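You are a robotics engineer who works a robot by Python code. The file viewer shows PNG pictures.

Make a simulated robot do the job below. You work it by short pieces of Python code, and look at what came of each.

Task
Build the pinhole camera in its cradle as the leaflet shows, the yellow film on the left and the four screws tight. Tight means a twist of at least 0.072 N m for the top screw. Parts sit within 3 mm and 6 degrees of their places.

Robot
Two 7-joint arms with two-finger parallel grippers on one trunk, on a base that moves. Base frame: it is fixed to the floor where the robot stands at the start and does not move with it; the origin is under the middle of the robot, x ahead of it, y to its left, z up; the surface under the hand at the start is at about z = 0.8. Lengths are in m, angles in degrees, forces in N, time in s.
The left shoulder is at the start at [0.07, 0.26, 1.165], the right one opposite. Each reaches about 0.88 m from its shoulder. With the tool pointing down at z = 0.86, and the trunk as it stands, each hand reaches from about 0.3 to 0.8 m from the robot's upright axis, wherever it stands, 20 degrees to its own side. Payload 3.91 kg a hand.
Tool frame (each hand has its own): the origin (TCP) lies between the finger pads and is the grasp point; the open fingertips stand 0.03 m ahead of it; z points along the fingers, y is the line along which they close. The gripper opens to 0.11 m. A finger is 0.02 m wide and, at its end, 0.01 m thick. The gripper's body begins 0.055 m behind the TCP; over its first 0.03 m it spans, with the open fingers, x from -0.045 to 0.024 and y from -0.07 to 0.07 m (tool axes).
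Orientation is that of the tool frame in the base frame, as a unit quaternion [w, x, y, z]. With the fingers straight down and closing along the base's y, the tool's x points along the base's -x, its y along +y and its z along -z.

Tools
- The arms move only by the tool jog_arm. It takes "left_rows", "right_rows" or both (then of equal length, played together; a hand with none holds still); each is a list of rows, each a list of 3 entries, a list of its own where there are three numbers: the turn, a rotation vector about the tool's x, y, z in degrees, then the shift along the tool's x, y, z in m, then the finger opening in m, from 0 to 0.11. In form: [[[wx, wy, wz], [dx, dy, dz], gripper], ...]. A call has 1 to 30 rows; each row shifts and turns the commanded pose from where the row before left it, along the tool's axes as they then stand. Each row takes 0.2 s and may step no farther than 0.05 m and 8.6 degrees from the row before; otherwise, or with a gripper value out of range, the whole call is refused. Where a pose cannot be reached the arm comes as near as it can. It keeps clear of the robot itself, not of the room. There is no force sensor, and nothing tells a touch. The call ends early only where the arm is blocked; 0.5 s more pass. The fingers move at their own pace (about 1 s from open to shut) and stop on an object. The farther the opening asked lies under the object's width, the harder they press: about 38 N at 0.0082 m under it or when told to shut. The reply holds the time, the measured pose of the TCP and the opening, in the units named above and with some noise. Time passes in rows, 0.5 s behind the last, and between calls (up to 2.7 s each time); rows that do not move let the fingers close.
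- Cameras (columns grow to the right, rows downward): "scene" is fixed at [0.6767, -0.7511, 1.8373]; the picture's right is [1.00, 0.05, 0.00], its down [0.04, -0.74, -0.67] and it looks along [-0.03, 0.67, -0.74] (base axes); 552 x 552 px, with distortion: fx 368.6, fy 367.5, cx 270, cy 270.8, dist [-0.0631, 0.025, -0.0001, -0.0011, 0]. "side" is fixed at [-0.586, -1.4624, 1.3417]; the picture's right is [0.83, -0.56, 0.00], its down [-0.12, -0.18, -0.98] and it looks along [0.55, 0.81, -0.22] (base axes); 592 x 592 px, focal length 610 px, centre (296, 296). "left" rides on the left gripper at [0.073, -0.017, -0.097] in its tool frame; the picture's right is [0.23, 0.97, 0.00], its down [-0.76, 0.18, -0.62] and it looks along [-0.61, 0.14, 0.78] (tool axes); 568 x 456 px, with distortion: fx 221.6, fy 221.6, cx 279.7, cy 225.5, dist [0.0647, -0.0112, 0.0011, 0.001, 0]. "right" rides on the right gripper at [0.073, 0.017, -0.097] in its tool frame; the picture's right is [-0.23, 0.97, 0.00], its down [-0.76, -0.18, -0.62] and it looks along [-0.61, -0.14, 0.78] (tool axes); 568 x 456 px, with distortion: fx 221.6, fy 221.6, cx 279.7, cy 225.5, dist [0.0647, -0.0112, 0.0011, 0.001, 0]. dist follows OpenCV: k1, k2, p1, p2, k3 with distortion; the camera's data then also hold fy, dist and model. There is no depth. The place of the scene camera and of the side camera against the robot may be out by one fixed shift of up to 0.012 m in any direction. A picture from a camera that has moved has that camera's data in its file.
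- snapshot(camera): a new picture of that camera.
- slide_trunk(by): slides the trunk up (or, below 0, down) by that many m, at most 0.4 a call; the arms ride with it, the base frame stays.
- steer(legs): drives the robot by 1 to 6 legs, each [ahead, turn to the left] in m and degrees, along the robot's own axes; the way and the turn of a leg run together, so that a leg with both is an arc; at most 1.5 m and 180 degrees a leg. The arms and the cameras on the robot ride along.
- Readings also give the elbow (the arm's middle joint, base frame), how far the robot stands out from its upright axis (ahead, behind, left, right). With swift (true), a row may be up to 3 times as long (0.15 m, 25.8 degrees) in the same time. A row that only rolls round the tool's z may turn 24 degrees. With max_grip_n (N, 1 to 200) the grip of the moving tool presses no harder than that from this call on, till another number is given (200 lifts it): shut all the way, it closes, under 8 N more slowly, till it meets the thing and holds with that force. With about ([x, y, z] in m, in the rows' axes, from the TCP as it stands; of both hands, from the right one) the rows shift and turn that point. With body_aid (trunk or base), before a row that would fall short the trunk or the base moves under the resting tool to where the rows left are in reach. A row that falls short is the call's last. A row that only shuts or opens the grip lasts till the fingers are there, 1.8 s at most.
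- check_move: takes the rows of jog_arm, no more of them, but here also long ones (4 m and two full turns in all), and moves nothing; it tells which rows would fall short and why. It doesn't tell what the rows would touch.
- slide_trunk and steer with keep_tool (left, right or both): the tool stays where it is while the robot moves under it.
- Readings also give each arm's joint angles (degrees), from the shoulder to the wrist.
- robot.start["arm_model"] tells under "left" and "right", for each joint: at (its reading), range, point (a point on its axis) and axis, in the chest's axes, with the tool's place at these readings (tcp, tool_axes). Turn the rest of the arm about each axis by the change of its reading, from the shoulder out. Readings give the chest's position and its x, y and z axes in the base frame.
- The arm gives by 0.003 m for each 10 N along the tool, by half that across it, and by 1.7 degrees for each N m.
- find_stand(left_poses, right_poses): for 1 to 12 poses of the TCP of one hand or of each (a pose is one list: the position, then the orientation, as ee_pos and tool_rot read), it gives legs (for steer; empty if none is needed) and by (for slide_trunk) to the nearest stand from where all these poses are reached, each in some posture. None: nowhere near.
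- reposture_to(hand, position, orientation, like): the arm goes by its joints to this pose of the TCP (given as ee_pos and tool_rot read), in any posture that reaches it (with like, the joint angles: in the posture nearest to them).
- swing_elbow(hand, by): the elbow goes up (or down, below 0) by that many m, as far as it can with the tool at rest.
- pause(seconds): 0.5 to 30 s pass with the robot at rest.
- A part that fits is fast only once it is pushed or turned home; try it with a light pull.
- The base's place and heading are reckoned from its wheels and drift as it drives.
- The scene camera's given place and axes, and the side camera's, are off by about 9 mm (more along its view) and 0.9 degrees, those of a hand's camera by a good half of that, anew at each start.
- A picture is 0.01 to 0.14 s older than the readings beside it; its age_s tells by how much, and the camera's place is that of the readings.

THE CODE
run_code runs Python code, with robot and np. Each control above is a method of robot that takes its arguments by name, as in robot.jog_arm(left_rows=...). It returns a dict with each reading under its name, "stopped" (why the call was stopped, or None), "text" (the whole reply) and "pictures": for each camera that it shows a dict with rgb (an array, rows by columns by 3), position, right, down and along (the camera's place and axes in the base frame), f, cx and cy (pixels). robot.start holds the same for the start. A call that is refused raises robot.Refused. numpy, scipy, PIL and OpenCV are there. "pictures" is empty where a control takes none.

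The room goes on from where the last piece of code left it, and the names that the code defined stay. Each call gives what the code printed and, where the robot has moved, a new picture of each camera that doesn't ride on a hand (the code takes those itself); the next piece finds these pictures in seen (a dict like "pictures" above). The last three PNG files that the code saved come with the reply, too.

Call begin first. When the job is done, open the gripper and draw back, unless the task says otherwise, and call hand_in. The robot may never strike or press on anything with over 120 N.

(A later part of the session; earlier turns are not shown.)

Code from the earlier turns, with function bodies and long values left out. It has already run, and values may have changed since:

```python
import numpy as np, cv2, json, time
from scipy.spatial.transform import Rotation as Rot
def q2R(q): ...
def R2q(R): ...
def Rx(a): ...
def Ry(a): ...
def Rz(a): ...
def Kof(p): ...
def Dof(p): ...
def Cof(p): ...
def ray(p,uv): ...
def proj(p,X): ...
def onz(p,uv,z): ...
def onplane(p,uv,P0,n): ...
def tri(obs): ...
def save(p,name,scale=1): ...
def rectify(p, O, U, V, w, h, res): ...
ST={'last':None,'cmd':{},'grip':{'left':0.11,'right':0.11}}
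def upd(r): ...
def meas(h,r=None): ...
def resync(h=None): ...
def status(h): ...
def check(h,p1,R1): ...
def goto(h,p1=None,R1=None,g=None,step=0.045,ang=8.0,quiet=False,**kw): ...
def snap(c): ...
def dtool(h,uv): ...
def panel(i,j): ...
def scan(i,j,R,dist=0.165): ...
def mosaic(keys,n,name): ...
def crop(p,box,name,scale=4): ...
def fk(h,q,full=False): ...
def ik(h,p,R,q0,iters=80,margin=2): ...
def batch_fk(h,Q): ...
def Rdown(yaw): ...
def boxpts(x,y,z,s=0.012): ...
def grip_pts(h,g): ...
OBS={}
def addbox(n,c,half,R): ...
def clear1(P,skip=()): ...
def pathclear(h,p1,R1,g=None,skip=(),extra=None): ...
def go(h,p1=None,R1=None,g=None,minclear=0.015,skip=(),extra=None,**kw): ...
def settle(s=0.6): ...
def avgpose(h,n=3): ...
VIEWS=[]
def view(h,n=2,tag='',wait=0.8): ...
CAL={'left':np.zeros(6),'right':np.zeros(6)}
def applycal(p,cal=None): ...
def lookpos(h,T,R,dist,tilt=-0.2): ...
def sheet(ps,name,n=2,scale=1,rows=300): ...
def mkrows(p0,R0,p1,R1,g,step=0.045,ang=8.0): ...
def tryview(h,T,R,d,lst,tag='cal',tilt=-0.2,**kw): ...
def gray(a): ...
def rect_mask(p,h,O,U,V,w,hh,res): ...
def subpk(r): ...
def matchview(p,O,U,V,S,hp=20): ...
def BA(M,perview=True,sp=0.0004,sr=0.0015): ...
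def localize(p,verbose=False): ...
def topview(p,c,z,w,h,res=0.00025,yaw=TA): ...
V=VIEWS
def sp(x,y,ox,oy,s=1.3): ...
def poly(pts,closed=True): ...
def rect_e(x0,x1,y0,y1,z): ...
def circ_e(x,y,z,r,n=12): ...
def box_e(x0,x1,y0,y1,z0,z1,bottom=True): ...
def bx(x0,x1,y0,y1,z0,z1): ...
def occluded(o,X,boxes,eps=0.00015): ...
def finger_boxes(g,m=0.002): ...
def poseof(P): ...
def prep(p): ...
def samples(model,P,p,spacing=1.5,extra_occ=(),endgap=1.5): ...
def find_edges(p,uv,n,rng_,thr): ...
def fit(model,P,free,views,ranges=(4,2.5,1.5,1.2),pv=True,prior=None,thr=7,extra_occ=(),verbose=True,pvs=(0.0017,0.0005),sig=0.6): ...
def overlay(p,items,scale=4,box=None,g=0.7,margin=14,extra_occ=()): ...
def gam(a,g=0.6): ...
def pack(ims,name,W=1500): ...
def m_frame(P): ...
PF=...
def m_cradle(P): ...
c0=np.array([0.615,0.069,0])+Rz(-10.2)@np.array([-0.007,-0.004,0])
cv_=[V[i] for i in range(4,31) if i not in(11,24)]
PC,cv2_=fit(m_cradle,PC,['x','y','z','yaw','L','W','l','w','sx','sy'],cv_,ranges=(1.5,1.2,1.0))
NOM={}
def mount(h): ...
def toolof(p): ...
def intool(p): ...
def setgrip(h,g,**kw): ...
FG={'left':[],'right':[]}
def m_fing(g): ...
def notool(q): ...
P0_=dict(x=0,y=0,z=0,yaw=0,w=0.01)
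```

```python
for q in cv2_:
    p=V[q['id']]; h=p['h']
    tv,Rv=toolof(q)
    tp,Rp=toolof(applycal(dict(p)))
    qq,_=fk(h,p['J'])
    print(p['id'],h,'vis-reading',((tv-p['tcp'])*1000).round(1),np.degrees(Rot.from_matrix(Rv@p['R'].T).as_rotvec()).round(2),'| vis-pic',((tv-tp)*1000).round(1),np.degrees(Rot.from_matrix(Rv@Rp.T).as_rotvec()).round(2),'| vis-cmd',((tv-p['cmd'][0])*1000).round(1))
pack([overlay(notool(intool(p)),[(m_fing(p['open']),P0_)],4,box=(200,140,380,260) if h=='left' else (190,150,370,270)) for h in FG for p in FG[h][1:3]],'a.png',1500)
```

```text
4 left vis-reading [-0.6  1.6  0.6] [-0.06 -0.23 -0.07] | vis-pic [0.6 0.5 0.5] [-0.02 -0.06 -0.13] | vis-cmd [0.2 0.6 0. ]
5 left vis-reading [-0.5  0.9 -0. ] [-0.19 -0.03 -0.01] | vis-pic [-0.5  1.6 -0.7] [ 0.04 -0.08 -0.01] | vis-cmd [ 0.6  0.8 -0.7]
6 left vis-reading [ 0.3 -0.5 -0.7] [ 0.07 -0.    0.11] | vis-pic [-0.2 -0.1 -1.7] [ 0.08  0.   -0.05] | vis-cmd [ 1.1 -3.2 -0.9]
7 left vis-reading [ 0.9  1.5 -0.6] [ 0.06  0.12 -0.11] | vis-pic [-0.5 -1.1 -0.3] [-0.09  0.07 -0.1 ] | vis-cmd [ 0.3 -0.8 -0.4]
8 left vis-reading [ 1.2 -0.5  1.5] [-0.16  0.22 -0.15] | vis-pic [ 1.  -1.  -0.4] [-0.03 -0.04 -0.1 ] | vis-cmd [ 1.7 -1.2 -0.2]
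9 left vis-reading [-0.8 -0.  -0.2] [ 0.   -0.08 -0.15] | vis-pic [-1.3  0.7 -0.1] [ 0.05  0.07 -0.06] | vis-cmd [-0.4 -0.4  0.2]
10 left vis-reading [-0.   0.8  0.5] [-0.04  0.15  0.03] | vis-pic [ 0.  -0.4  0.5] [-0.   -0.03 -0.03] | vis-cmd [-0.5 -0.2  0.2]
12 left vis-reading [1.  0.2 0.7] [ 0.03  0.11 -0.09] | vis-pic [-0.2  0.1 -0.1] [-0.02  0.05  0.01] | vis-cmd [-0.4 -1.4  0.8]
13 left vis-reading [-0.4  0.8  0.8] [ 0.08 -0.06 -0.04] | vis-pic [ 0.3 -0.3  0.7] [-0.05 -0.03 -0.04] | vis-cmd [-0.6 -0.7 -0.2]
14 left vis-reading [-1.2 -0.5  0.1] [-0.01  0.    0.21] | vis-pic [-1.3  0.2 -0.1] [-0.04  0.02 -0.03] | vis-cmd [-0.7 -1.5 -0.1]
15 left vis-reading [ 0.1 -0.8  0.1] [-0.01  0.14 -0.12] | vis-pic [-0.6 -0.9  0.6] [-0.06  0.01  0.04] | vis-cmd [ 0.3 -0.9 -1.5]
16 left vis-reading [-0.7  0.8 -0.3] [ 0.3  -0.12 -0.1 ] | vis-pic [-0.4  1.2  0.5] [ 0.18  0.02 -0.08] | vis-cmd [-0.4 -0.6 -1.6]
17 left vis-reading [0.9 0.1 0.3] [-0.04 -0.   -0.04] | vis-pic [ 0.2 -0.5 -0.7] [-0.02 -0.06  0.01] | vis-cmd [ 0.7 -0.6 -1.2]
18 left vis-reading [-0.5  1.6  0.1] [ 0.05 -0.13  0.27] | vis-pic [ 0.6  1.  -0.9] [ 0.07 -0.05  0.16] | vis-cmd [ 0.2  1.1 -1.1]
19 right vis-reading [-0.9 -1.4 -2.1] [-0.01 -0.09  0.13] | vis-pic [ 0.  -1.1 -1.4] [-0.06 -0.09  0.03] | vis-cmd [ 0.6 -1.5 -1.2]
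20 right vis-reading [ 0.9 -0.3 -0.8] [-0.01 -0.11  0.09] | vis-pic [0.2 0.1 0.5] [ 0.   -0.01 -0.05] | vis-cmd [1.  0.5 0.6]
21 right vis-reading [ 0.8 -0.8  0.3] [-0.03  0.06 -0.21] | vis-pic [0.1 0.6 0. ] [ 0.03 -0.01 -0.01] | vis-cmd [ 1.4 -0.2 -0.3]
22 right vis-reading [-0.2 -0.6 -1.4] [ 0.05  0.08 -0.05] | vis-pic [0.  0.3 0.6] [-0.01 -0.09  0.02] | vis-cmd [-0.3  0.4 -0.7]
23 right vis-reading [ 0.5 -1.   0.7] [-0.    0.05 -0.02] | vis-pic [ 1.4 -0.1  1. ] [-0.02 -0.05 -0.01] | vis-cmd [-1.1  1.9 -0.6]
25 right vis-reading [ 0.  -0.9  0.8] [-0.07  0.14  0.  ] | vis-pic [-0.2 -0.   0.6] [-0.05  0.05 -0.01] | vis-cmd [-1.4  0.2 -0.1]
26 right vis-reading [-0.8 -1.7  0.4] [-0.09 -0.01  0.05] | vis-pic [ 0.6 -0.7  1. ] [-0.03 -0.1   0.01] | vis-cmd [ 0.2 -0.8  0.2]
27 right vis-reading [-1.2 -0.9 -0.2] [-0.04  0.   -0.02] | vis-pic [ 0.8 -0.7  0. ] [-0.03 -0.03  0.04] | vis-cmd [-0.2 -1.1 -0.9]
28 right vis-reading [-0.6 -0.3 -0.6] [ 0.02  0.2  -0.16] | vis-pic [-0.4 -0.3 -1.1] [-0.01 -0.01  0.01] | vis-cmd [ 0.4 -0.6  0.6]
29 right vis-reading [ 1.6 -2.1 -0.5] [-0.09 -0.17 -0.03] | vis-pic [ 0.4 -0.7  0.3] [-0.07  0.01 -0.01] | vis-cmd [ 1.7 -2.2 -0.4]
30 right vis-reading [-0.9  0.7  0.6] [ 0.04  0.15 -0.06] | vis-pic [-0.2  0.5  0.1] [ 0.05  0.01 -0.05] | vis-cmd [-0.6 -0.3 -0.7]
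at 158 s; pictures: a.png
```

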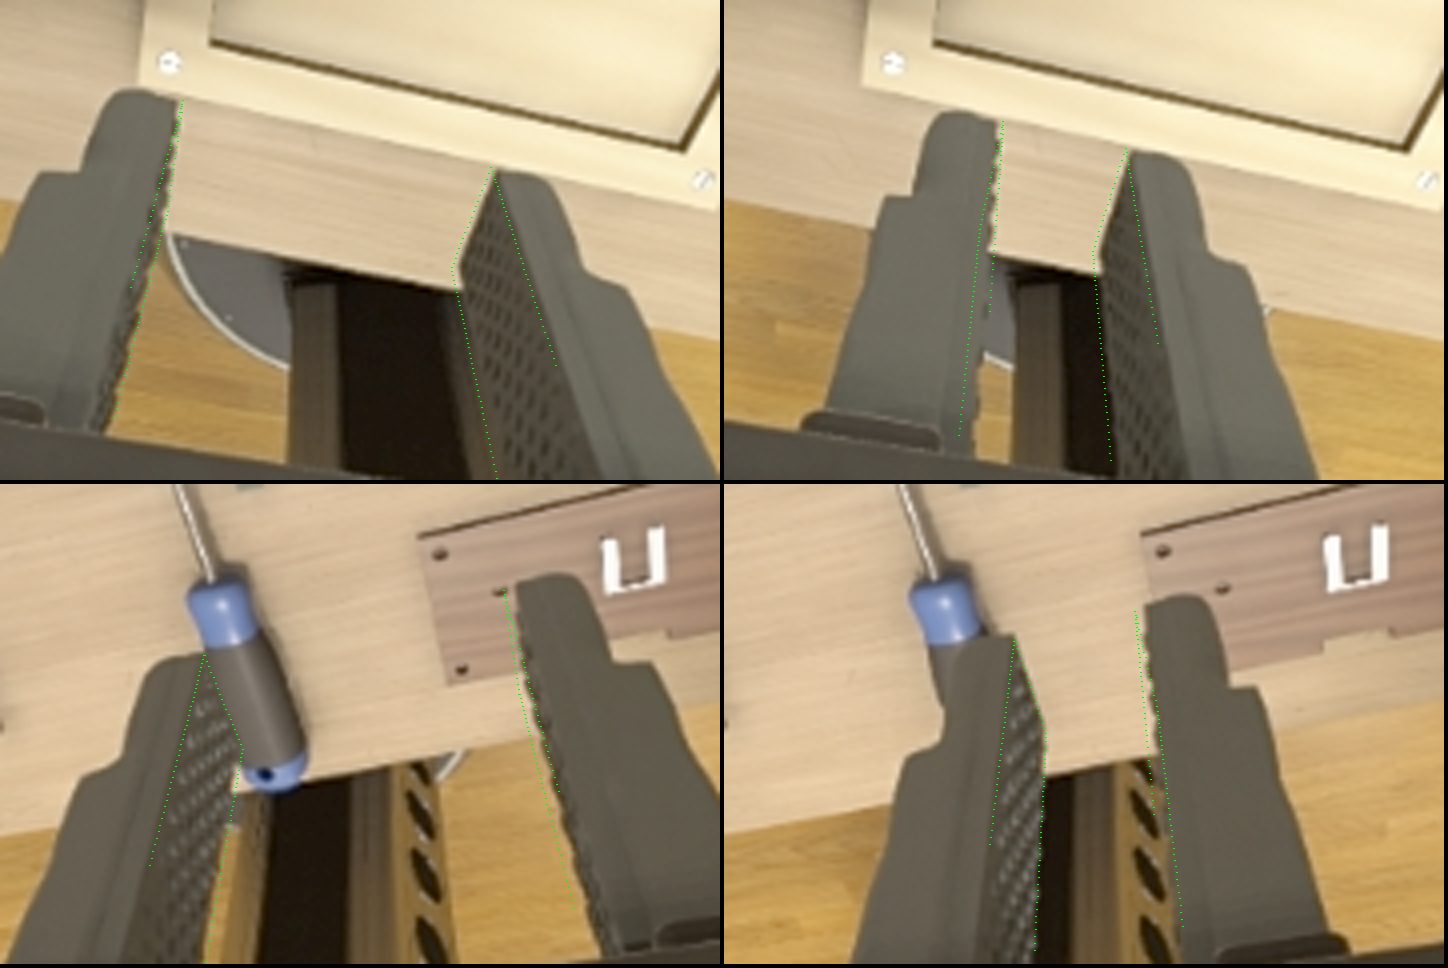

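```python
pack([overlay(notool(intool(p)),[(m_fing(p['open']),P0_)],7,box=(240,150,340,250) if h=='left' else (225,160,325,260)) for h in FG for p in FG[h][2:4]],'a.png',1500)
```

```text
at 158 s; pictures: a.png
```

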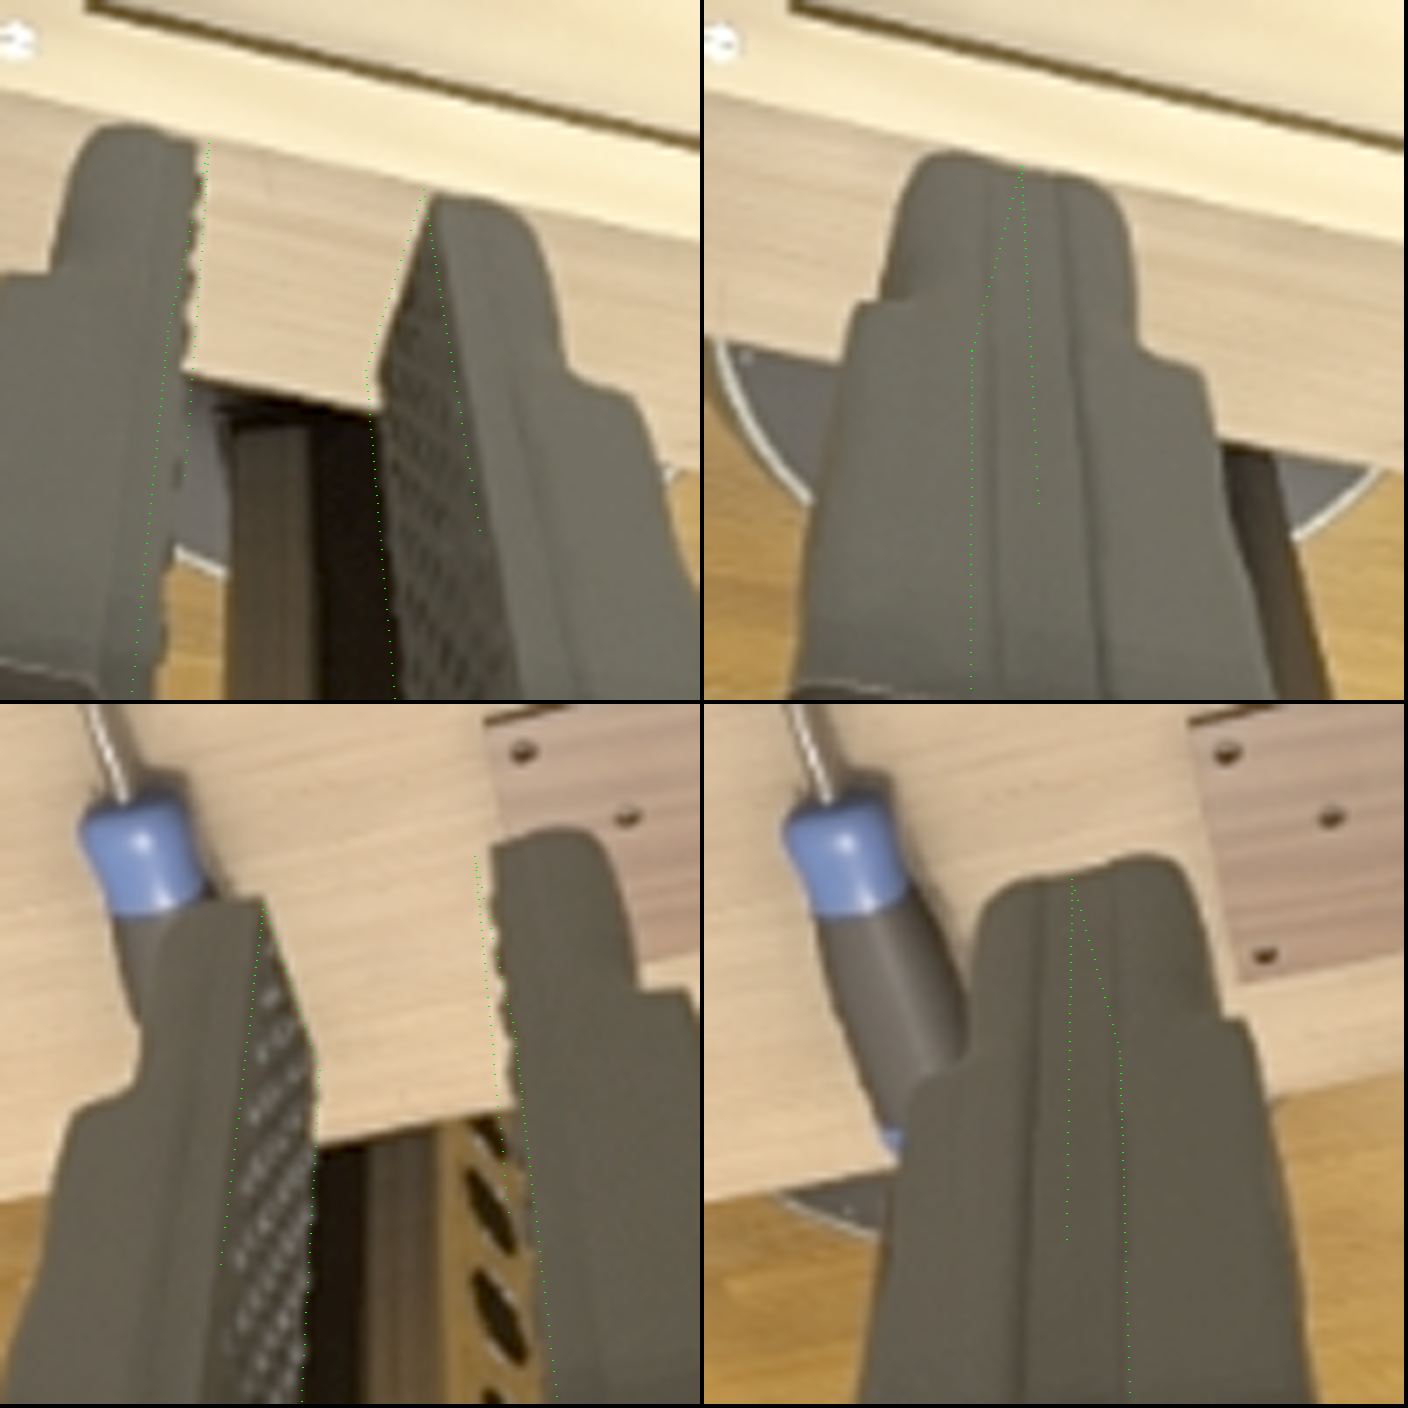

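```python
NOM['left']=(np.array([0.0728,-0.0172,-0.097]),NOM['left'][1]); NOM['right']=(np.array([0.0728,0.0162,-0.097]),NOM['right'][1])
def retool(p):
    p['tcp'],p['R']=toolof(p); return p
def look(h,n=2,tag='',wait=0.6,loc=False):
    p=view(h,n,tag,wait); p['rd']=(p['tcp'],p['R'])
    if loc: localize(p)
    return retool(p)
def rvdeg(R): return Rot.from_matrix(R).as_rotvec(degrees=True)
def nudge(h,dp=(0,0,0),dR=None,about=None,**kw):
    p0,R0=ST['cmd'][h]; dR=np.eye(3) if dR is None else dR
    about=p0 if about is None else np.array(about)
    return goto(h,about+dR@(p0-about)+np.array(dp),dR@R0,quiet=kw.pop('quiet',True),**kw)
setgrip('right',0.11); setgrip('left',0.11)
tF,RF=poseof(PF)
addbox('frame',tF+[0,0,0.041],[0.037,0.085,0.041],RF)
gp=tF+RF@np.array([0,0.0758,0.0]); Rg=Rdown(PF['yaw']+270)
go('left',[gp[0],gp[1],0.97],Rg)
go('left',[gp[0],gp[1],0.925],Rg,minclear=0.008)
p=look('left'); P,(q,)=fit(m_frame,PF,['x','y','z','yaw'],[p],pv=False,ranges=(3,2,1.2))
t,R=poseof(P); print('tool in frame',R.T@(p['tcp']-t),rvdeg(p['R']@Rdown(P['yaw']+270).T))
pack([overlay(p,[(m_frame,P)],3,box=(100,0,460,280))],'a.png')
```

```text
left t 162.2 pos [0.7144 0.3477 0.97  ] err mm [0.2 0.6 0. ] rot err [ 0.17 -0.19  0.07] open 0.1095 J [101.7, 22.7, -121.3, 90.4, -63.3, 10.3, -4.3] stop None
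left t 163.5 pos [0.7141 0.3466 0.9261] err mm [-0.1 -0.5  1.1] rot err [ 0.31 -0.28  0.07] open 0.1095 J [96.5, 21.7, -122.2, 87.4, -60.5, 7.0, -5.6] stop None
fit n [452] med px 0.128
  x=648.39(0.07)  y=310.73(0.09)  z=801.89(0.18)  yaw=-61.54(0.06)
tool in frame [0.0003 0.0761 0.123 ] [ 0.2564 -0.3515  0.1595]
at 164 s; pictures: scene, side, a.png
```

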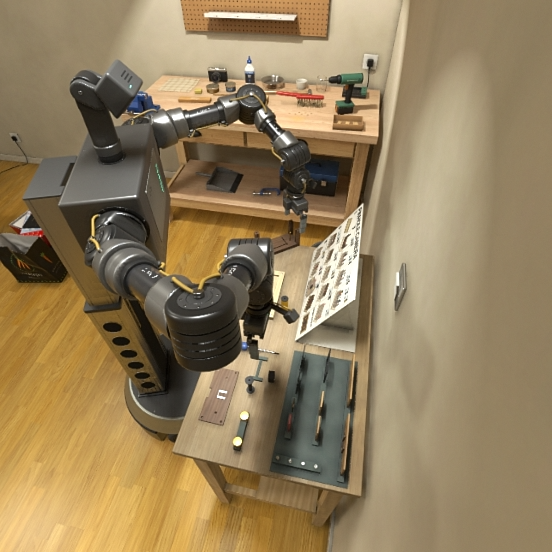

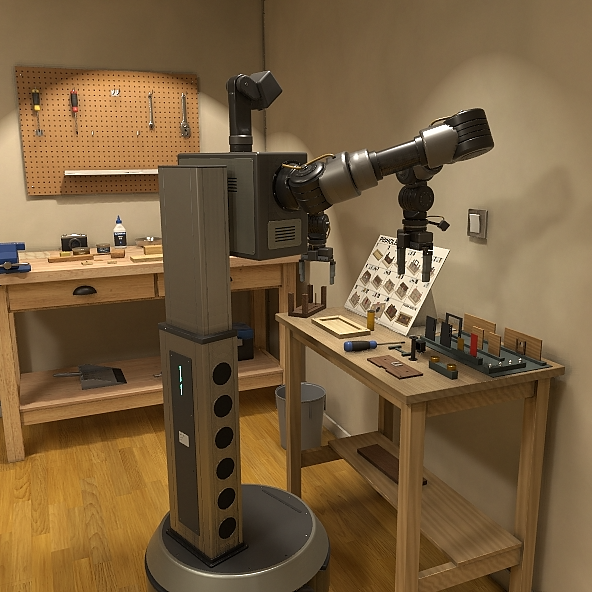

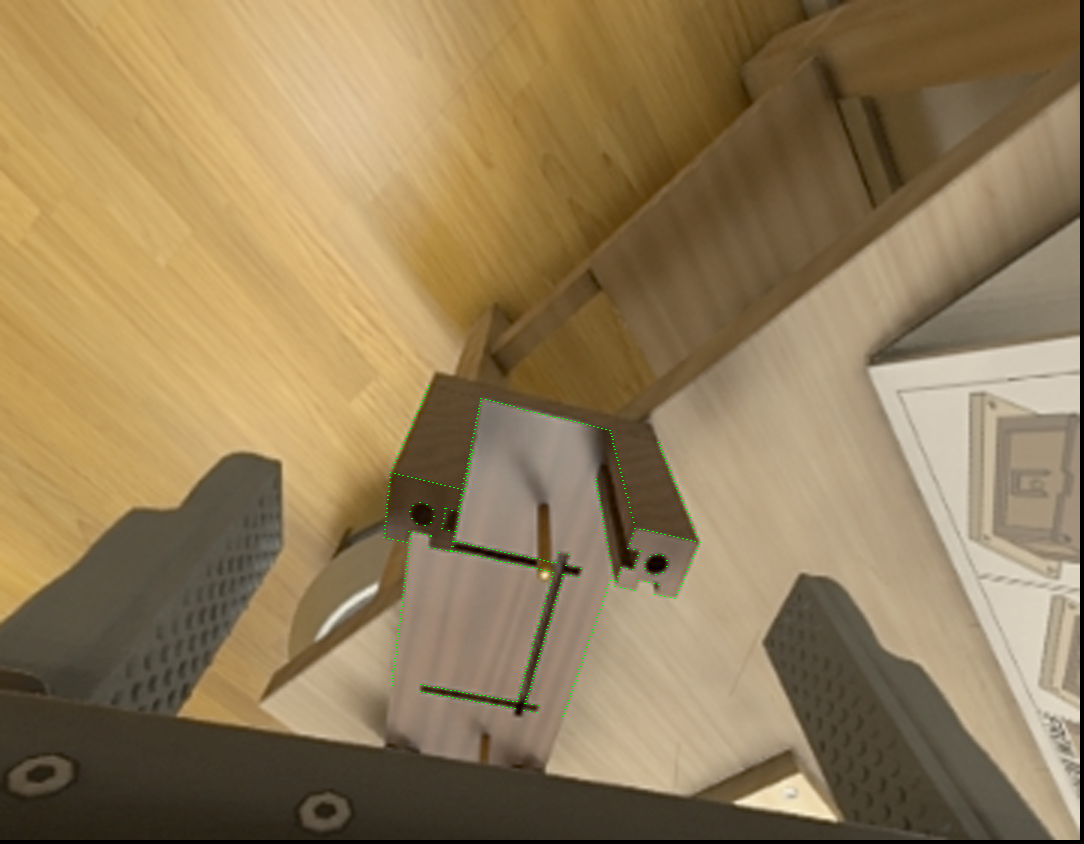

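```python
goto('left',[gp[0],gp[1],0.865],step=0.02)
setgrip('left',0.080)
print(setgrip('left',0.0,max_grip_n=36))
settle(0.6); status('left')
p=look('left'); P,_=fit(m_frame,PF,['x','y','z','yaw','rx','ry'],[p],pv=False,ranges=(3,2,1.2))
nudge('left',(0,0,0.006),step=0.003)
nudge('left',(0,0,0.024),step=0.01)
def setpose(P,t,R):
    P=dict(P); P['x'],P['y'],P['z']=t; a=Rot.from_matrix(R).as_euler('ZXY',degrees=True); P['yaw'],P['rx'],P['ry']=a; return P
def rel(p,P):
    t,R=poseof(P); return p['R'].T@(t-p['tcp']),p['R'].T@R
def held(p,P,rl): return setpose(P,p['tcp']+p['R']@rl[0],p['R']@rl[1])
rl=rel(p,P); print(rl[0],rvdeg(rl[1]))
p=look('left'); P,_=fit(m_frame,held(p,P,rl),['x','y','z','yaw','rx','ry'],[p],pv=False,ranges=(3,2,1.2))
rl=rel(p,P); print(rl[0],rvdeg(rl[1])); status('left')
pack([overlay(p,[(m_frame,P)],3,box=(100,0,460,280))],'a.png')
```

```text
left t 165.8 pos [0.7138 0.3468 0.8675] err mm [-0.4 -0.3  2.5] rot err [ 0.31 -0.28  0.07] open 0.1095 J [91.0, 19.7, -125.0, 82.4, -55.7, 4.9, -7.6] stop None
0.0718
left t 168.3 pos [0.7134 0.3465 0.8674] err mm [-0.8 -0.6  2.4] rot err [ 0.31 -0.28  0.07] open 0.0718 J [91.0, 19.7, -125.0, 82.4, -55.7, 4.8, -7.6] stop None
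fit n [331] med px 0.175
  x=647.57(0.09)  y=309.26(0.16)  z=801.62(0.22)  yaw=-61.76(0.10)  rx=0.05(0.06)  ry=0.18(0.08)
[-0.0767 -0.0004  0.0639] [126.6806 127.6493   0.3665]
fit n [334] med px 0.166
  x=648.72(0.09)  y=311.13(0.15)  z=831.31(0.21)  yaw=-61.74(0.09)  rx=0.09(0.06)  ry=-0.06(0.08)
[-0.0767 -0.0004  0.0639] [126.6815 127.6603   0.3876]
left t 171.3 pos [0.7156 0.3466 0.8957] err mm [ 1.4 -0.5  0.7] rot err [-0.03 -0.36 -0.04] open 0.0718 J [94.0, 20.8, -123.7, 84.9, -57.9, 6.2, -6.7] stop None
at 171 s; pictures: scene, side, a.png
```

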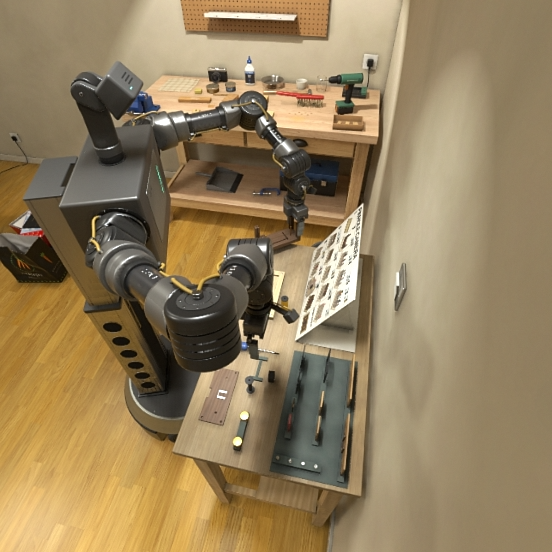

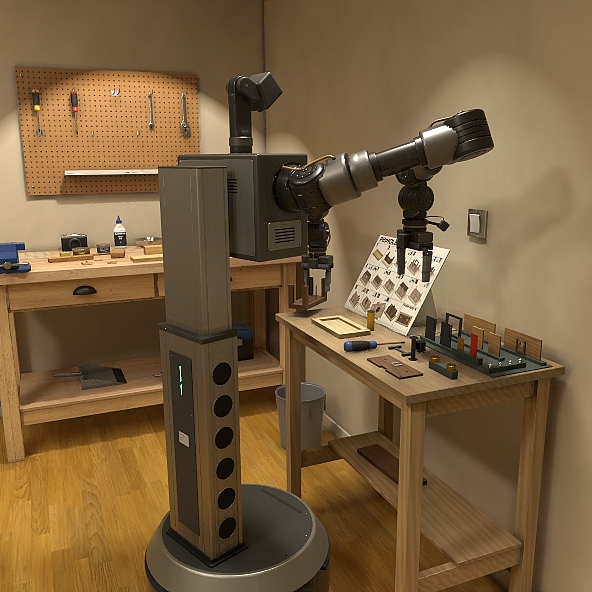

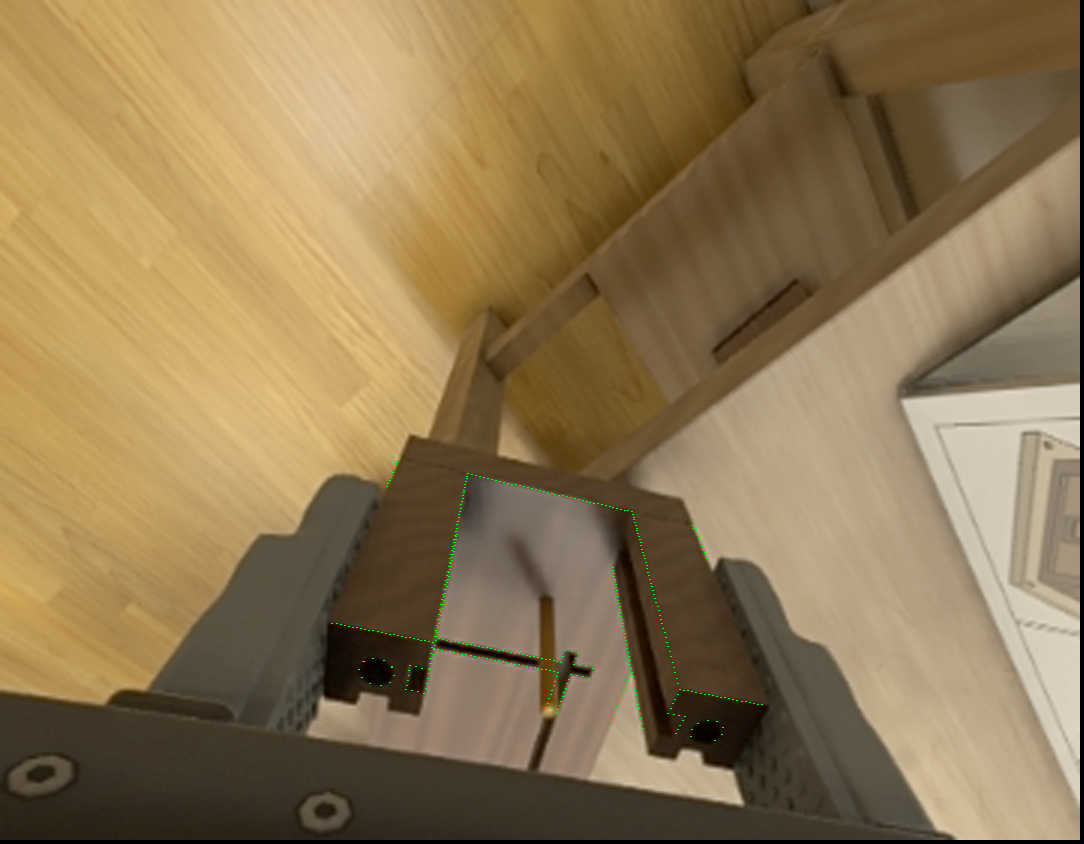

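```python
PC['floor']=0; PC['d']=0.008; PC['rx']=0; PC['ry']=0
tC,RC=poseof(PC)
def W(u,v,z): return np.array([tC[0],tC[1],0])+RC@np.array([u,v,0])+np.array([0,0,z])
def Wi(X): X=np.array(X); return (X-np.array([tC[0],tC[1],0]))@RC
def RW(yaw,tu=0,tv=0): return RC@Rx(tu)@Ry(tv)@Rdown(yaw)
def toolfor(t,R,rl): Rt=R@rl[1].T; return t-Rt@rl[0],Rt
OBS.pop('frame'); addbox('cradle',W(0,0,0.805),[0.056,0.107,0.007],RC)
ex=boxpts((-.037,.037),(-.085,.085),(0,.082))@rl[1].T+rl[0]
go('left',*toolfor(np.array([0.649,0.311,0.875]),poseof(P)[1],rl),extra=ex,quiet=True)
go('left',*toolfor(W(0,0.2,0.875),RC,rl),extra=ex,quiet=True,step=0.03,ang=6)
go('left',*toolfor(W(0,0,0.875),RC,rl),extra=ex,quiet=True,step=0.03)
go('left',*toolfor(W(0,0,0.826),RC,rl),extra=ex,minclear=0.01,step=0.02)
addbox('frame',W(0,0,0.86),[0.037,0.085,0.055],RC)
R=RW(90,32,0); pos=lookpos('right',W(0,-0.075,0.835),R,0.225); print(Wi(pos))
go('right',pos,R)
pl_=look('left'); pr=look('right',wait=0)
def relpose(p,mA,PA,mB,PB,freeB=('x','y','z','yaw','rx','ry')):
    pass
def camloc(p,items,occ=(),ranges=(4,2.5,1.5,1.0),verbose=False,pvs=(0.002,0.0012)):
    # refine the camera pose against fixed models
    def mm(P):
        E=[];B=[]
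        for m,Pm in items:
            e,b=m(Pm); t,R=poseof(Pm); t=RC.T@(t-tC); R=RC.T@R
            E+=[(R@a+t,R@c+t) for a,c in e]
            for lo,hi in b:
                a,c=R@lo+t,R@hi+t; B.append((np.minimum(a,c),np.maximum(a,c)))
        return E,B
    cache=mm(None); q=dict(p); q['nloc']=0
    _,(q,)=fit(lambda P:cache,dict(x=tC[0],y=tC[1],z=tC[2],yaw=PC['yaw']),[],[q],ranges=ranges,extra_occ=occ,verbose=verbose,pvs=pvs,sig=0.4)
    if 'h' in q: retool(q)
    return q
def occ_of(m,P): t,R=poseof(P); return (t,R,m(P)[1])
def showrel(P,name=''):
    t,R=poseof(P); print(name,'u,v,z mm',(Wi(t)*1000).round(2),'rot',rvdeg(RC.T@R).round(2))
Ph=held(pl_,P,rl)
ql=camloc(pl_,[(m_cradle,PC)],[occ_of(m_frame,Ph)],verbose=True); qr=camloc(pr,[(m_cradle,PC)],[occ_of(m_frame,Ph)],verbose=True)
Ph=held(ql,P,rl); showrel(Ph,'left')
Pr,_=fit(m_frame,Ph,['x','y','z','yaw','rx','ry'],[qr],pv=False); showrel(Pr,'right')
Pb,_=fit(m_frame,Ph,['x','y','z','yaw','rx','ry','L','W','hp','hf'],[ql,qr],pv=False); showrel(Pb,'both')
pack([overlay(q,[(m_frame,Pb),(m_cradle,PC)],3) for q in(ql,qr)],'a.png')
```

```text
left t 179.6 pos [0.6234 0.1404 0.8893] err mm [ 2.7 -1.3 -0.9] rot err [ 0.21 -0.09 -0.22] open 0.0718 J [86.6, 1.5, -112.9, 98.0, -68.0, -6.7, 75.8] stop None
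[ 0.0082 -0.1159  0.955 ]
right t 182.5 pos [ 0.5949 -0.0472  0.9543] err mm [-0.1  1.8 -0.7] rot err [-0.18  0.23  0.05] open 0.1098 J [92.1, 44.4, -119.9, 137.6, -35.1, -26.7, 96.0] stop None
fit n [229] med px 0.173
  
fit n [277] med px 0.079
  
left u,v,z mm [  1.97  -0.37 823.13] rot [ 0.16  0.04 -0.25]
fit n [710] med px 0.19
  x=609.31(0.08)  y=64.03(0.17)  z=823.00(0.13)  yaw=-10.40(0.04)  rx=-0.09(0.05)  ry=-0.13(0.08)
right u,v,z mm [  2.26  -2.1  823.  ] rot [-0.09 -0.13 -0.2 ]
fit n [337, 716] med px 0.17
  x=609.47(0.05)  y=65.09(0.07)  z=822.76(5.77)  yaw=-10.35(0.02)  rx=0.06(0.03)  ry=-0.12(0.06)  L=167.97(0.16)  W=72.70(0.06)  hp=80.79(5.77)  hf=11.67(5.77)
both u,v,z mm [  2.22  -1.03 822.76] rot [ 0.06 -0.12 -0.15]
at 183 s; pictures: scene, side, a.png
```

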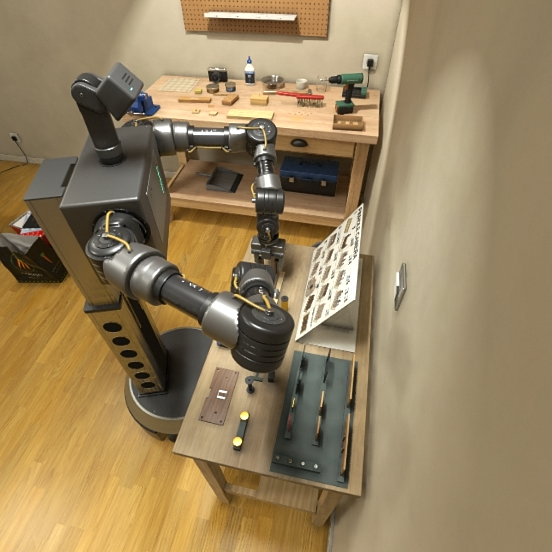

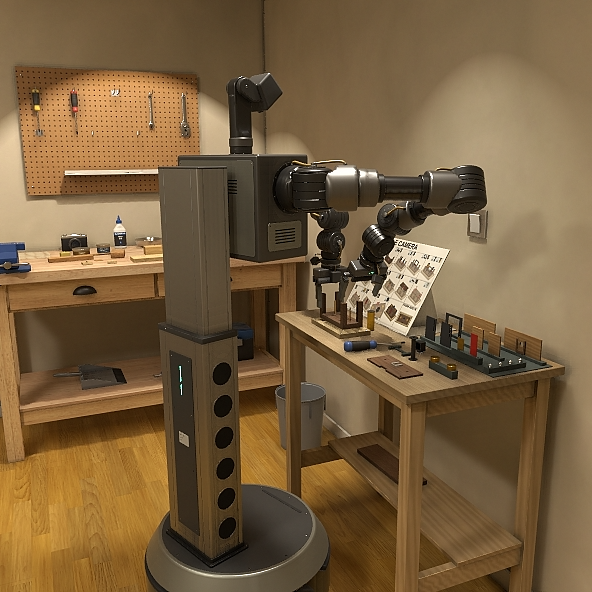

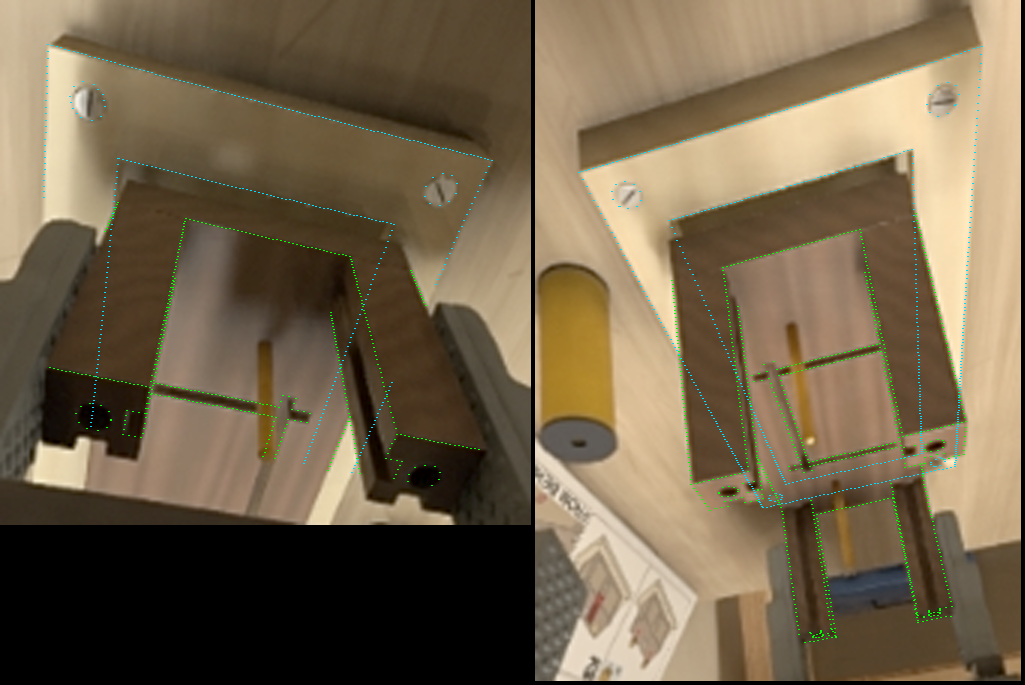

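```python
def m_frameB(P):
    E,B=m_frame(P); W_,L=P['W'],P['L']
    return E+rect_e(-W_/2,W_/2,-L/2,L/2,0)+[(np.array([a*W_/2,b*L/2,0]),np.array([a*W_/2,b*L/2,P['hf']])) for a in(1,-1) for b in(1,-1)],B
Pb,_=fit(m_frameB,Pb,['x','y','z','yaw','rx','ry','L','W','hp','hf','s','go','ho','by','mx'],[ql,qr],pv=False,ranges=(2,1.5,1)); showrel(Pb,'both')
rl=rel(ql,Pb)
def measure_frame():
    a=look('left'); b=look('right',wait=0); Ph=held(a,Pb,rl)
    ql=camloc(a,[(m_cradle,PC)],[occ_of(m_frame,Ph)]); qr=camloc(b,[(m_cradle,PC)],[occ_of(m_frame,Ph)])
    Pm,_=fit(m_frameB,held(ql,Pb,rl),['x','y','z','yaw','rx','ry'],[ql,qr],pv=False,verbose=False,ranges=(2.5,1.5,1),extra_occ=[occ_of(m_cradle,PC)]); showrel(Pm); return Pm,ql,qr
def correct(h,Pm,t_goal,R_goal,gain=1.0,step=0.01):
    t,R=poseof(Pm); dR=Rot.from_rotvec(Rot.from_matrix(R_goal@R.T).as_rotvec()*gain).as_matrix()
    return nudge(h,(t_goal-t)*gain,dR,about=t,step=step)
Pm=Pb
for z in [0.819,0.8155,0.8145]:
    correct('left',Pm,W(0,0,z),RC); Pm,ql,qr=measure_frame()
```

```text
fit n [360, 745] med px 0.162
  x=609.47(0.06)  y=65.17(0.09)  z=818.48(0.26)  yaw=-10.35(0.02)  rx=0.08(0.04)  ry=-0.11(0.06)  L=167.91(0.20)  W=72.78(0.11)  hp=85.03(0.23)  hf=15.90(0.24)  s=15.91(0.05)  go=8.04(0.33)  ho=8.01(0.11)  by=33.25(0.14)  mx=17.27(0.13)
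both u,v,z mm [  2.22  -0.96 818.48] rot [ 0.08 -0.11 -0.15]
 u,v,z mm [  0.06  -0.28 819.04] rot [-0.15 -0.24  0.39]
 u,v,z mm [ -0.06   0.02 815.13] rot [ 0.12 -0.17 -0.14]
 u,v,z mm [ -0.94   1.47 814.41] rot [ 0.27  0.3  -0.1 ]
at 187 s; pictures: scene, side
```

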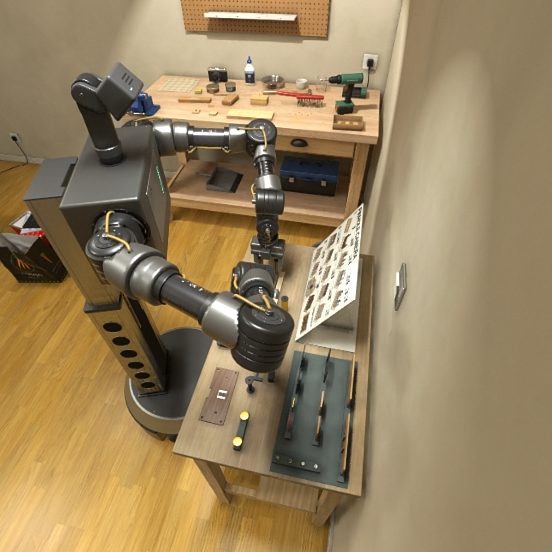

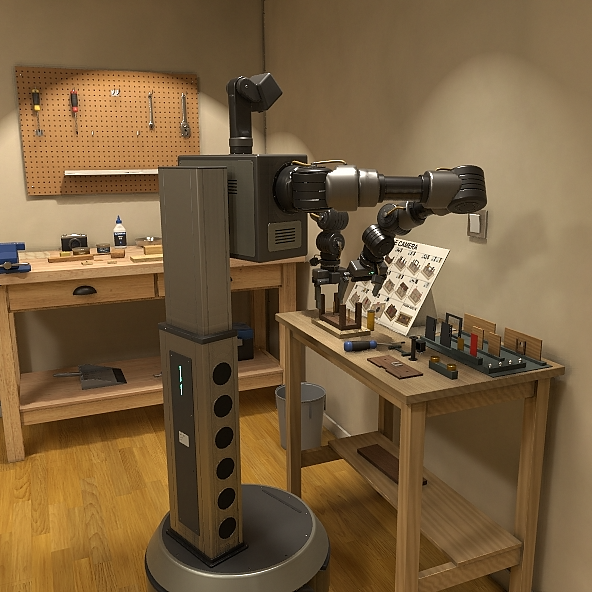

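```python
def quick(lbl):
    a=look('left',wait=0.5); Ph=held(a,Pb,rl)
    ql=camloc(a,[(m_cradle,PC)],[occ_of(m_frame,Ph)],ranges=(3,1.5,1))
    t,R=poseof(held(ql,Pb,rl)); pc,Rc=ST['cmd']['left']; tc=pc+Rc@rl[0]
    print(lbl,'vis',(Wi(t)*1000).round(2),rvdeg(RC.T@R).round(2),'vis-cmd',((t-tc)@RC*1000).round(2),'rd-cmd',((a['rd'][0]+a['rd'][1]@rl[0]-tc)@RC*1000).round(2),a['J'],ST['last']['chest position'])
nudge('left',(0,0,0.005))
for i in range(3): quick('hold')
for i in range(2): nudge('left'); quick('zero')
for d in [(0.0005,0,0)]*3+[(-0.0005,0,0)]*3+[(0,0.0005,0)]*3+[(0,-0.0005,0)]*3+[(0,0,0.001)]*2+[(0,0,-0.001)]*2:
    nudge('left',RC@np.array(d)); quick(str(np.array(d)*1000))
```

```text
hold vis [ -1.18   1.36 819.94] [ 0.28  0.27 -0.14] vis-cmd [ 0.75  0.74 -2.78] rd-cmd [ 1.17  1.4  -2.15] [87.9, 2.0, -111.9, 99.7, -69.2, -5.5, 76.9] [0.1976, 0.0345, 1.2701]
hold vis [ -1.23   1.36 819.9 ] [ 0.28  0.28 -0.15] vis-cmd [ 0.71  0.73 -2.82] rd-cmd [ 1.07  1.39 -2.25] [87.9, 1.9, -111.9, 99.7, -69.2, -5.5, 76.9] [0.1976, 0.0345, 1.2701]
hold vis [ -1.23   1.31 819.8 ] [ 0.28  0.28 -0.12] vis-cmd [ 0.7   0.69 -2.92] rd-cmd [ 1.09  1.29 -2.25] [87.9, 1.9, -111.9, 99.7, -69.2, -5.5, 76.9] [0.1976, 0.0345, 1.2701]
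zero vis [ -1.2    1.34 819.9 ] [ 0.29  0.28 -0.13] vis-cmd [ 0.73  0.72 -2.82] rd-cmd [ 1.19  1.3  -2.25] [87.9, 1.9, -111.9, 99.7, -69.2, -5.5, 76.9] [0.1976, 0.0345, 1.2701]
zero vis [ -1.2    1.34 819.9 ] [ 0.29  0.28 -0.14] vis-cmd [ 0.73  0.72 -2.82] rd-cmd [ 1.17  1.4  -2.25] [87.9, 1.9, -111.9, 99.7, -69.2, -5.5, 76.9] [0.1976, 0.0345, 1.2701]
[0.5 0.  0. ] vis [ -0.88   1.5  820.12] [ 0.29  0.28 -0.14] vis-cmd [ 0.56  0.88 -2.6 ] rd-cmd [ 0.97  1.46 -2.05] [87.9, 2.0, -111.9, 99.6, -69.2, -5.5, 76.9] [0.1976, 0.0345, 1.2701]
[0.5 0.  0. ] vis [ -0.12   0.8  820.1 ] [ 0.29  0.33 -0.17] vis-cmd [ 0.81  0.17 -2.62] rd-cmd [ 2.29  0.36 -0.35] [87.9, 1.8, -111.9, 99.4, -69.3, -5.4, 76.8] [0.1976, 0.0345, 1.2701]
[0.5 0.  0. ] vis [  0.51   1.2  819.69] [ 0.27  0.31 -0.1 ] vis-cmd [ 0.95  0.58 -3.03] rd-cmd [ 1.32 -0.43 -1.15] [87.9, 1.9, -111.9, 99.2, -69.2, -5.4, 76.6] [0.1976, 0.0345, 1.2701]
[-0.5  0.   0. ] vis [  0.75   1.36 819.98] [ 0.27  0.29 -0.13] vis-cmd [ 1.69  0.74 -2.73] rd-cmd [ 2.02 -0.4  -1.05] [87.9, 1.9, -111.9, 99.2, -69.2, -5.3, 76.6] [0.1976, 0.0345, 1.2701]
[-0.5  0.   0. ] vis [  0.09   1.28 820.02] [ 0.28  0.3  -0.11] vis-cmd [ 1.53  0.66 -2.7 ] rd-cmd [ 4.05 -0.43 -0.55] [87.9, 1.9, -111.9, 99.4, -69.2, -5.4, 76.7] [0.1976, 0.0345, 1.2701]
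[-0.5  0.   0. ] vis [ -0.62   1.2  820.12] [ 0.24  0.27 -0.11] vis-cmd [ 1.31  0.57 -2.6 ] rd-cmd [ 1.43  0.53 -0.95] [87.9, 1.9, -111.9, 99.6, -69.3, -5.4, 76.8] [0.1976, 0.0345, 1.2701]
[0.  0.5 0. ] vis [ -0.66   1.17 820.07] [ 0.24  0.27 -0.13] vis-cmd [ 1.27  0.04 -2.65] rd-cmd [ 1.45 -0.06 -0.95] [87.9, 1.9, -111.9, 99.5, -69.3, -5.4, 76.8] [0.1976, 0.0345, 1.2701]
[0.  0.5 0. ] vis [ -0.52   2.36 820.63] [ 0.27  0.3  -0.13] vis-cmd [ 1.41  0.74 -2.09] rd-cmd [ 2.41  0.32 -0.65] [87.9, 2.1, -111.9, 99.6, -69.3, -5.4, 76.7] [0.1976, 0.0345, 1.2701]
[0.  0.5 0. ] vis [ -0.5    2.35 820.67] [ 0.26  0.3  -0.12] vis-cmd [ 1.43  0.23 -2.05] rd-cmd [ 2.42 -0.28 -0.65] [87.9, 2.1, -111.9, 99.6, -69.3, -5.4, 76.7] [0.1976, 0.0345, 1.2701]
[ 0.  -0.5  0. ] vis [ -0.55   2.33 820.59] [ 0.26  0.3  -0.12] vis-cmd [ 1.38  0.7  -2.13] rd-cmd [ 2.33  0.2  -0.65] [87.9, 2.1, -111.9, 99.6, -69.3, -5.4, 76.7] [0.1976, 0.0345, 1.2701]
[ 0.  -0.5  0. ] vis [ -0.56   2.34 820.55] [ 0.26  0.3  -0.12] vis-cmd [ 1.37  1.22 -2.17] rd-cmd [ 2.33  0.7  -0.65] [87.9, 2.1, -111.9, 99.6, -69.3, -5.4, 76.7] [0.1976, 0.0345, 1.2701]
[ 0.  -0.5  0. ] vis [ -0.8    1.41 819.92] [ 0.24  0.28 -0.15] vis-cmd [ 1.14  0.78 -2.8 ] rd-cmd [ 1.38  0.22 -1.95] [87.8, 2.0, -111.9, 99.5, -69.3, -5.5, 76.8] [0.1976, 0.0345, 1.2701]
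[0. 0. 1.] vis [ -0.4    1.64 821.03] [ 0.28  0.27 -0.1 ] vis-cmd [ 1.53  1.02 -2.69] rd-cmd [ 1.89 -0.91 -1.75] [88.0, 2.0, -111.8, 99.6, -69.3, -5.4, 76.8] [0.1976, 0.0345, 1.2701]
[0. 0. 1.] vis [ -0.19   1.79 822.  ] [ 0.23  0.28 -0.11] vis-cmd [ 1.74  1.16 -2.71] rd-cmd [ 2.34  1.11 -0.75] [88.1, 2.0, -111.7, 99.7, -69.4, -5.3, 76.8] [0.1976, 0.0345, 1.2701]
[ 0.  0. -1.] vis [ -0.97   1.7  821.22] [ 0.28  0.28 -0.14] vis-cmd [ 0.96  1.08 -2.5 ] rd-cmd [ 1.54 -0.66 -0.15] [88.0, 2.0, -111.8, 99.7, -69.4, -5.4, 76.9] [0.1976, 0.0345, 1.2701]
[ 0.  0. -1.] vis [ -0.27   1.67 819.7 ] [ 0.02  0.12 -0.04] vis-cmd [ 1.67  1.04 -3.02] rd-cmd [ 2.21  0.51 -0.54] [87.7, 2.2, -111.8, 99.6, -69.1, -5.7, 76.6] [0.1977, 0.0345, 1.2701]
at 206 s; pictures: scene, side
```

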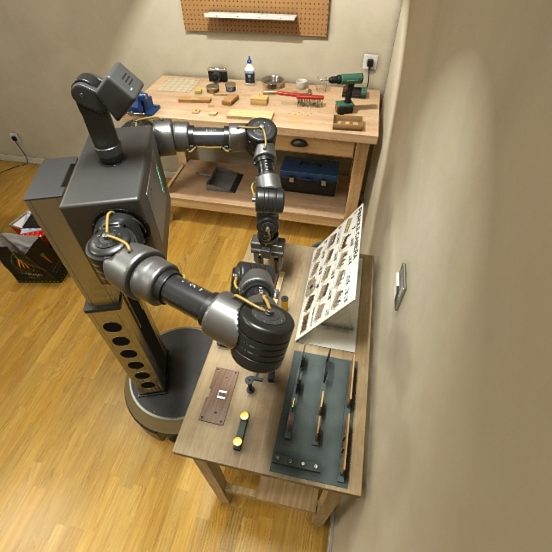

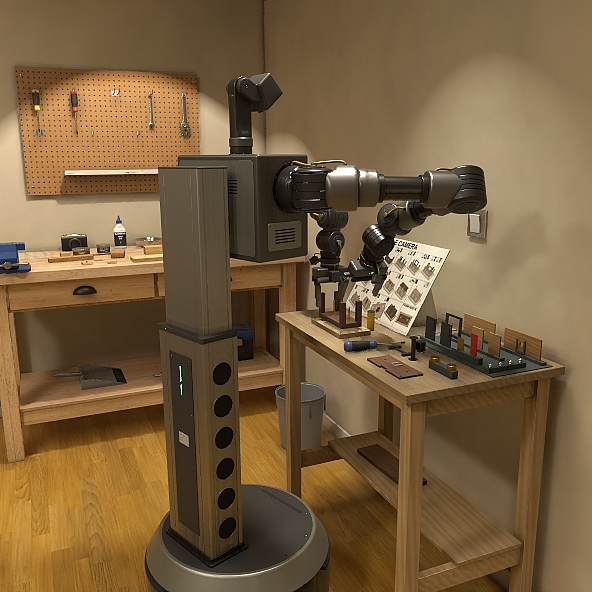

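```python
def trunk(dz,**kw):
    r=upd(robot.slide_trunk(by=float(dz),**kw))
    if r['stopped']: print('STOP',r['text'])
    for h in ST['cmd']:
        if kw.get('keep_tool') in(h,'both'): continue
        ST['cmd'][h]=(ST['cmd'][h][0]+np.array([0,0,dz]),ST['cmd'][h][1])
    return r
for dz in [0.002,0.002,0.01,-0.01,-0.002,-0.002,-0.001,-0.001]:
    trunk(dz); quick(f'trunk {dz} t={ST["last"]["time"]}')
nudge('left'); quick('zero')
```

```text
trunk 0.002 t=207.1 vis [ -0.66   1.09 821.85] [ 0.12  0.22 -0.08] vis-cmd [ 1.28  0.47 -2.87] rd-cmd [ 1.92  0.24 -1.14] [88.0, 2.0, -112.4, 99.7, -68.5, -5.5, 76.9] [0.1962, 0.0349, 1.2731]
trunk 0.002 t=208.2 vis [ -0.34   1.42 823.59] [ 0.05  0.19 -0.1 ] vis-cmd [ 1.6   0.8  -3.13] rd-cmd [ 1.92  0.87 -1.22] [88.0, 2.0, -112.4, 99.6, -68.5, -5.5, 76.7] [0.1966, 0.0347, 1.2759]
trunk 0.01 t=209.6 vis [ -0.54   1.65 834.14] [ 0.04  0.12 -0.09] vis-cmd [ 1.4   1.03 -2.58] rd-cmd [ 2.13 -0.31 -1.12] [87.8, 2.1, -112.3, 99.6, -68.7, -5.6, 76.7] [0.1982, 0.0337, 1.2851]
trunk -0.01 t=210.8 vis [ -0.86   1.66 823.45] [ 0.03  0.19 -0.09] vis-cmd [ 1.08  1.03 -3.27] rd-cmd [ 2.9   0.1  -0.82] [87.3, 2.0, -112.6, 99.2, -68.4, -6.1, 76.3] [0.1973, 0.0347, 1.2817]
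trunk -0.002 t=211.9 vis [ -0.58   0.85 821.6 ] [ 0.06  0.23 -0.1 ] vis-cmd [ 1.35  0.23 -3.12] rd-cmd [ 1.04  0.2  -0.24] [87.3, 1.9, -112.6, 99.1, -68.4, -6.0, 76.4] [0.1957, 0.0348, 1.2792]
trunk -0.002 t=213.0 vis [ -0.4    0.95 819.93] [ 0.02  0.26 -0.11] vis-cmd [ 1.53  0.33 -2.79] rd-cmd [ 2.35  0.22 -0.64] [87.2, 2.0, -112.3, 99.0, -68.6, -6.0, 76.3] [0.198, 0.0337, 1.2773]
trunk -0.001 t=214.3 vis [ -0.23   1.23 818.82] [ 0.    0.16 -0.1 ] vis-cmd [ 1.7  0.6 -2.9] rd-cmd [ 1.78  0.53 -1.14] [88.1, 1.9, -112.6, 99.6, -68.3, -5.4, 76.8] [0.1975, 0.034, 1.27]
trunk -0.001 t=215.7 vis [ -0.69   1.32 817.98] [ 0.06  0.19 -0.1 ] vis-cmd [ 1.25  0.7  -2.74] rd-cmd [ 1.25 -0.48 -1.84] [88.0, 1.9, -112.7, 99.6, -68.2, -5.5, 76.8] [0.1975, 0.034, 1.27]
zero vis [ -0.67   1.3  818.04] [ 0.06  0.19 -0.11] vis-cmd [ 1.26  0.68 -2.68] rd-cmd [ 1.27 -0.58 -1.84] [88.0, 1.9, -112.7, 99.6, -68.2, -5.5, 76.8] [0.1975, 0.034, 1.27]
at 217 s; pictures: scene, side
```

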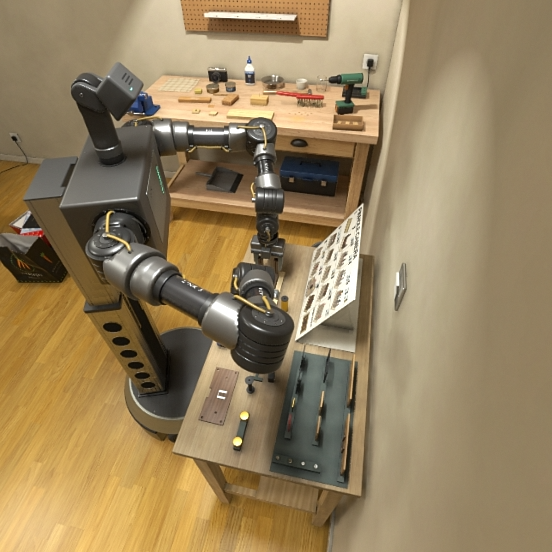

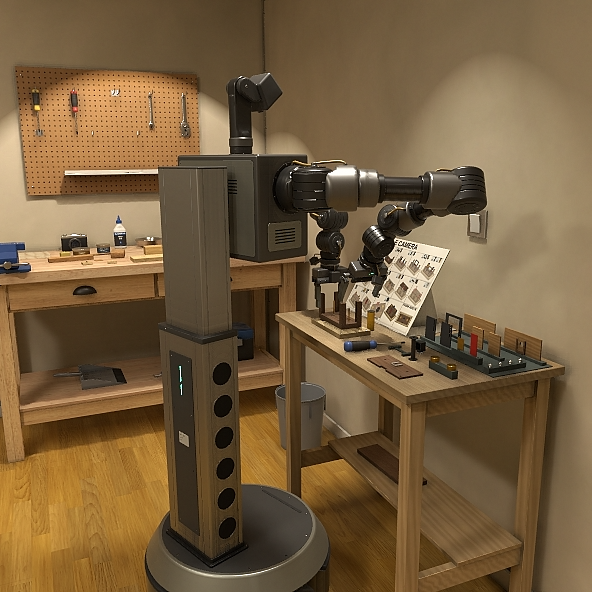

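```python
Pm,ql,qr=measure_frame()
def corr_t(h,Pm,t_goal,gain=0.8,step=0.004):
    t,R=poseof(Pm); d=t_goal-t; d[:2]*=gain; return nudge(h,d,step=step)
for k in range(5):
    corr_t('left',Pm,W(0,0,0.8135)); Pm,ql,qr=measure_frame()
    if np.abs(Wi(poseof(Pm)[0])[:2]).max()<0.0004: break
for z in [0.810,0.8065]:
    corr_t('left',Pm,W(0,0,z),0.5); Pm,ql,qr=measure_frame()
    if Pm['z']>z+0.0012: print('blocked?'); break
pack([overlay(q,[(m_frameB,Pm)],3,margin=30) for q in(ql,qr)],'a.png')
```

```text
u,v,z mm [ -0.78   1.26 818.06] rot [ 0.07  0.22 -0.15]
 u,v,z mm [ -0.06   0.61 813.84] rot [ 0.03  0.2  -0.09]
 u,v,z mm [ -0.33  -3.13 813.91] rot [-0.04  0.17 -0.06]
 u,v,z mm [ -0.32   3.2  812.59] rot [ 0.06  0.27 -0.13]
 u,v,z mm [  0.64   0.26 813.75] rot [ 0.01  0.2  -0.1 ]
 u,v,z mm [  0.64   0.42 813.66] rot [ 0.    0.21 -0.08]
 u,v,z mm [ -0.75  -0.8  809.89] rot [ 0.1   0.21 -0.04]
 u,v,z mm [  0.47  -0.51 805.85] rot [ 0.03  0.18 -0.06]
at 225 s; pictures: scene, side, a.png
```

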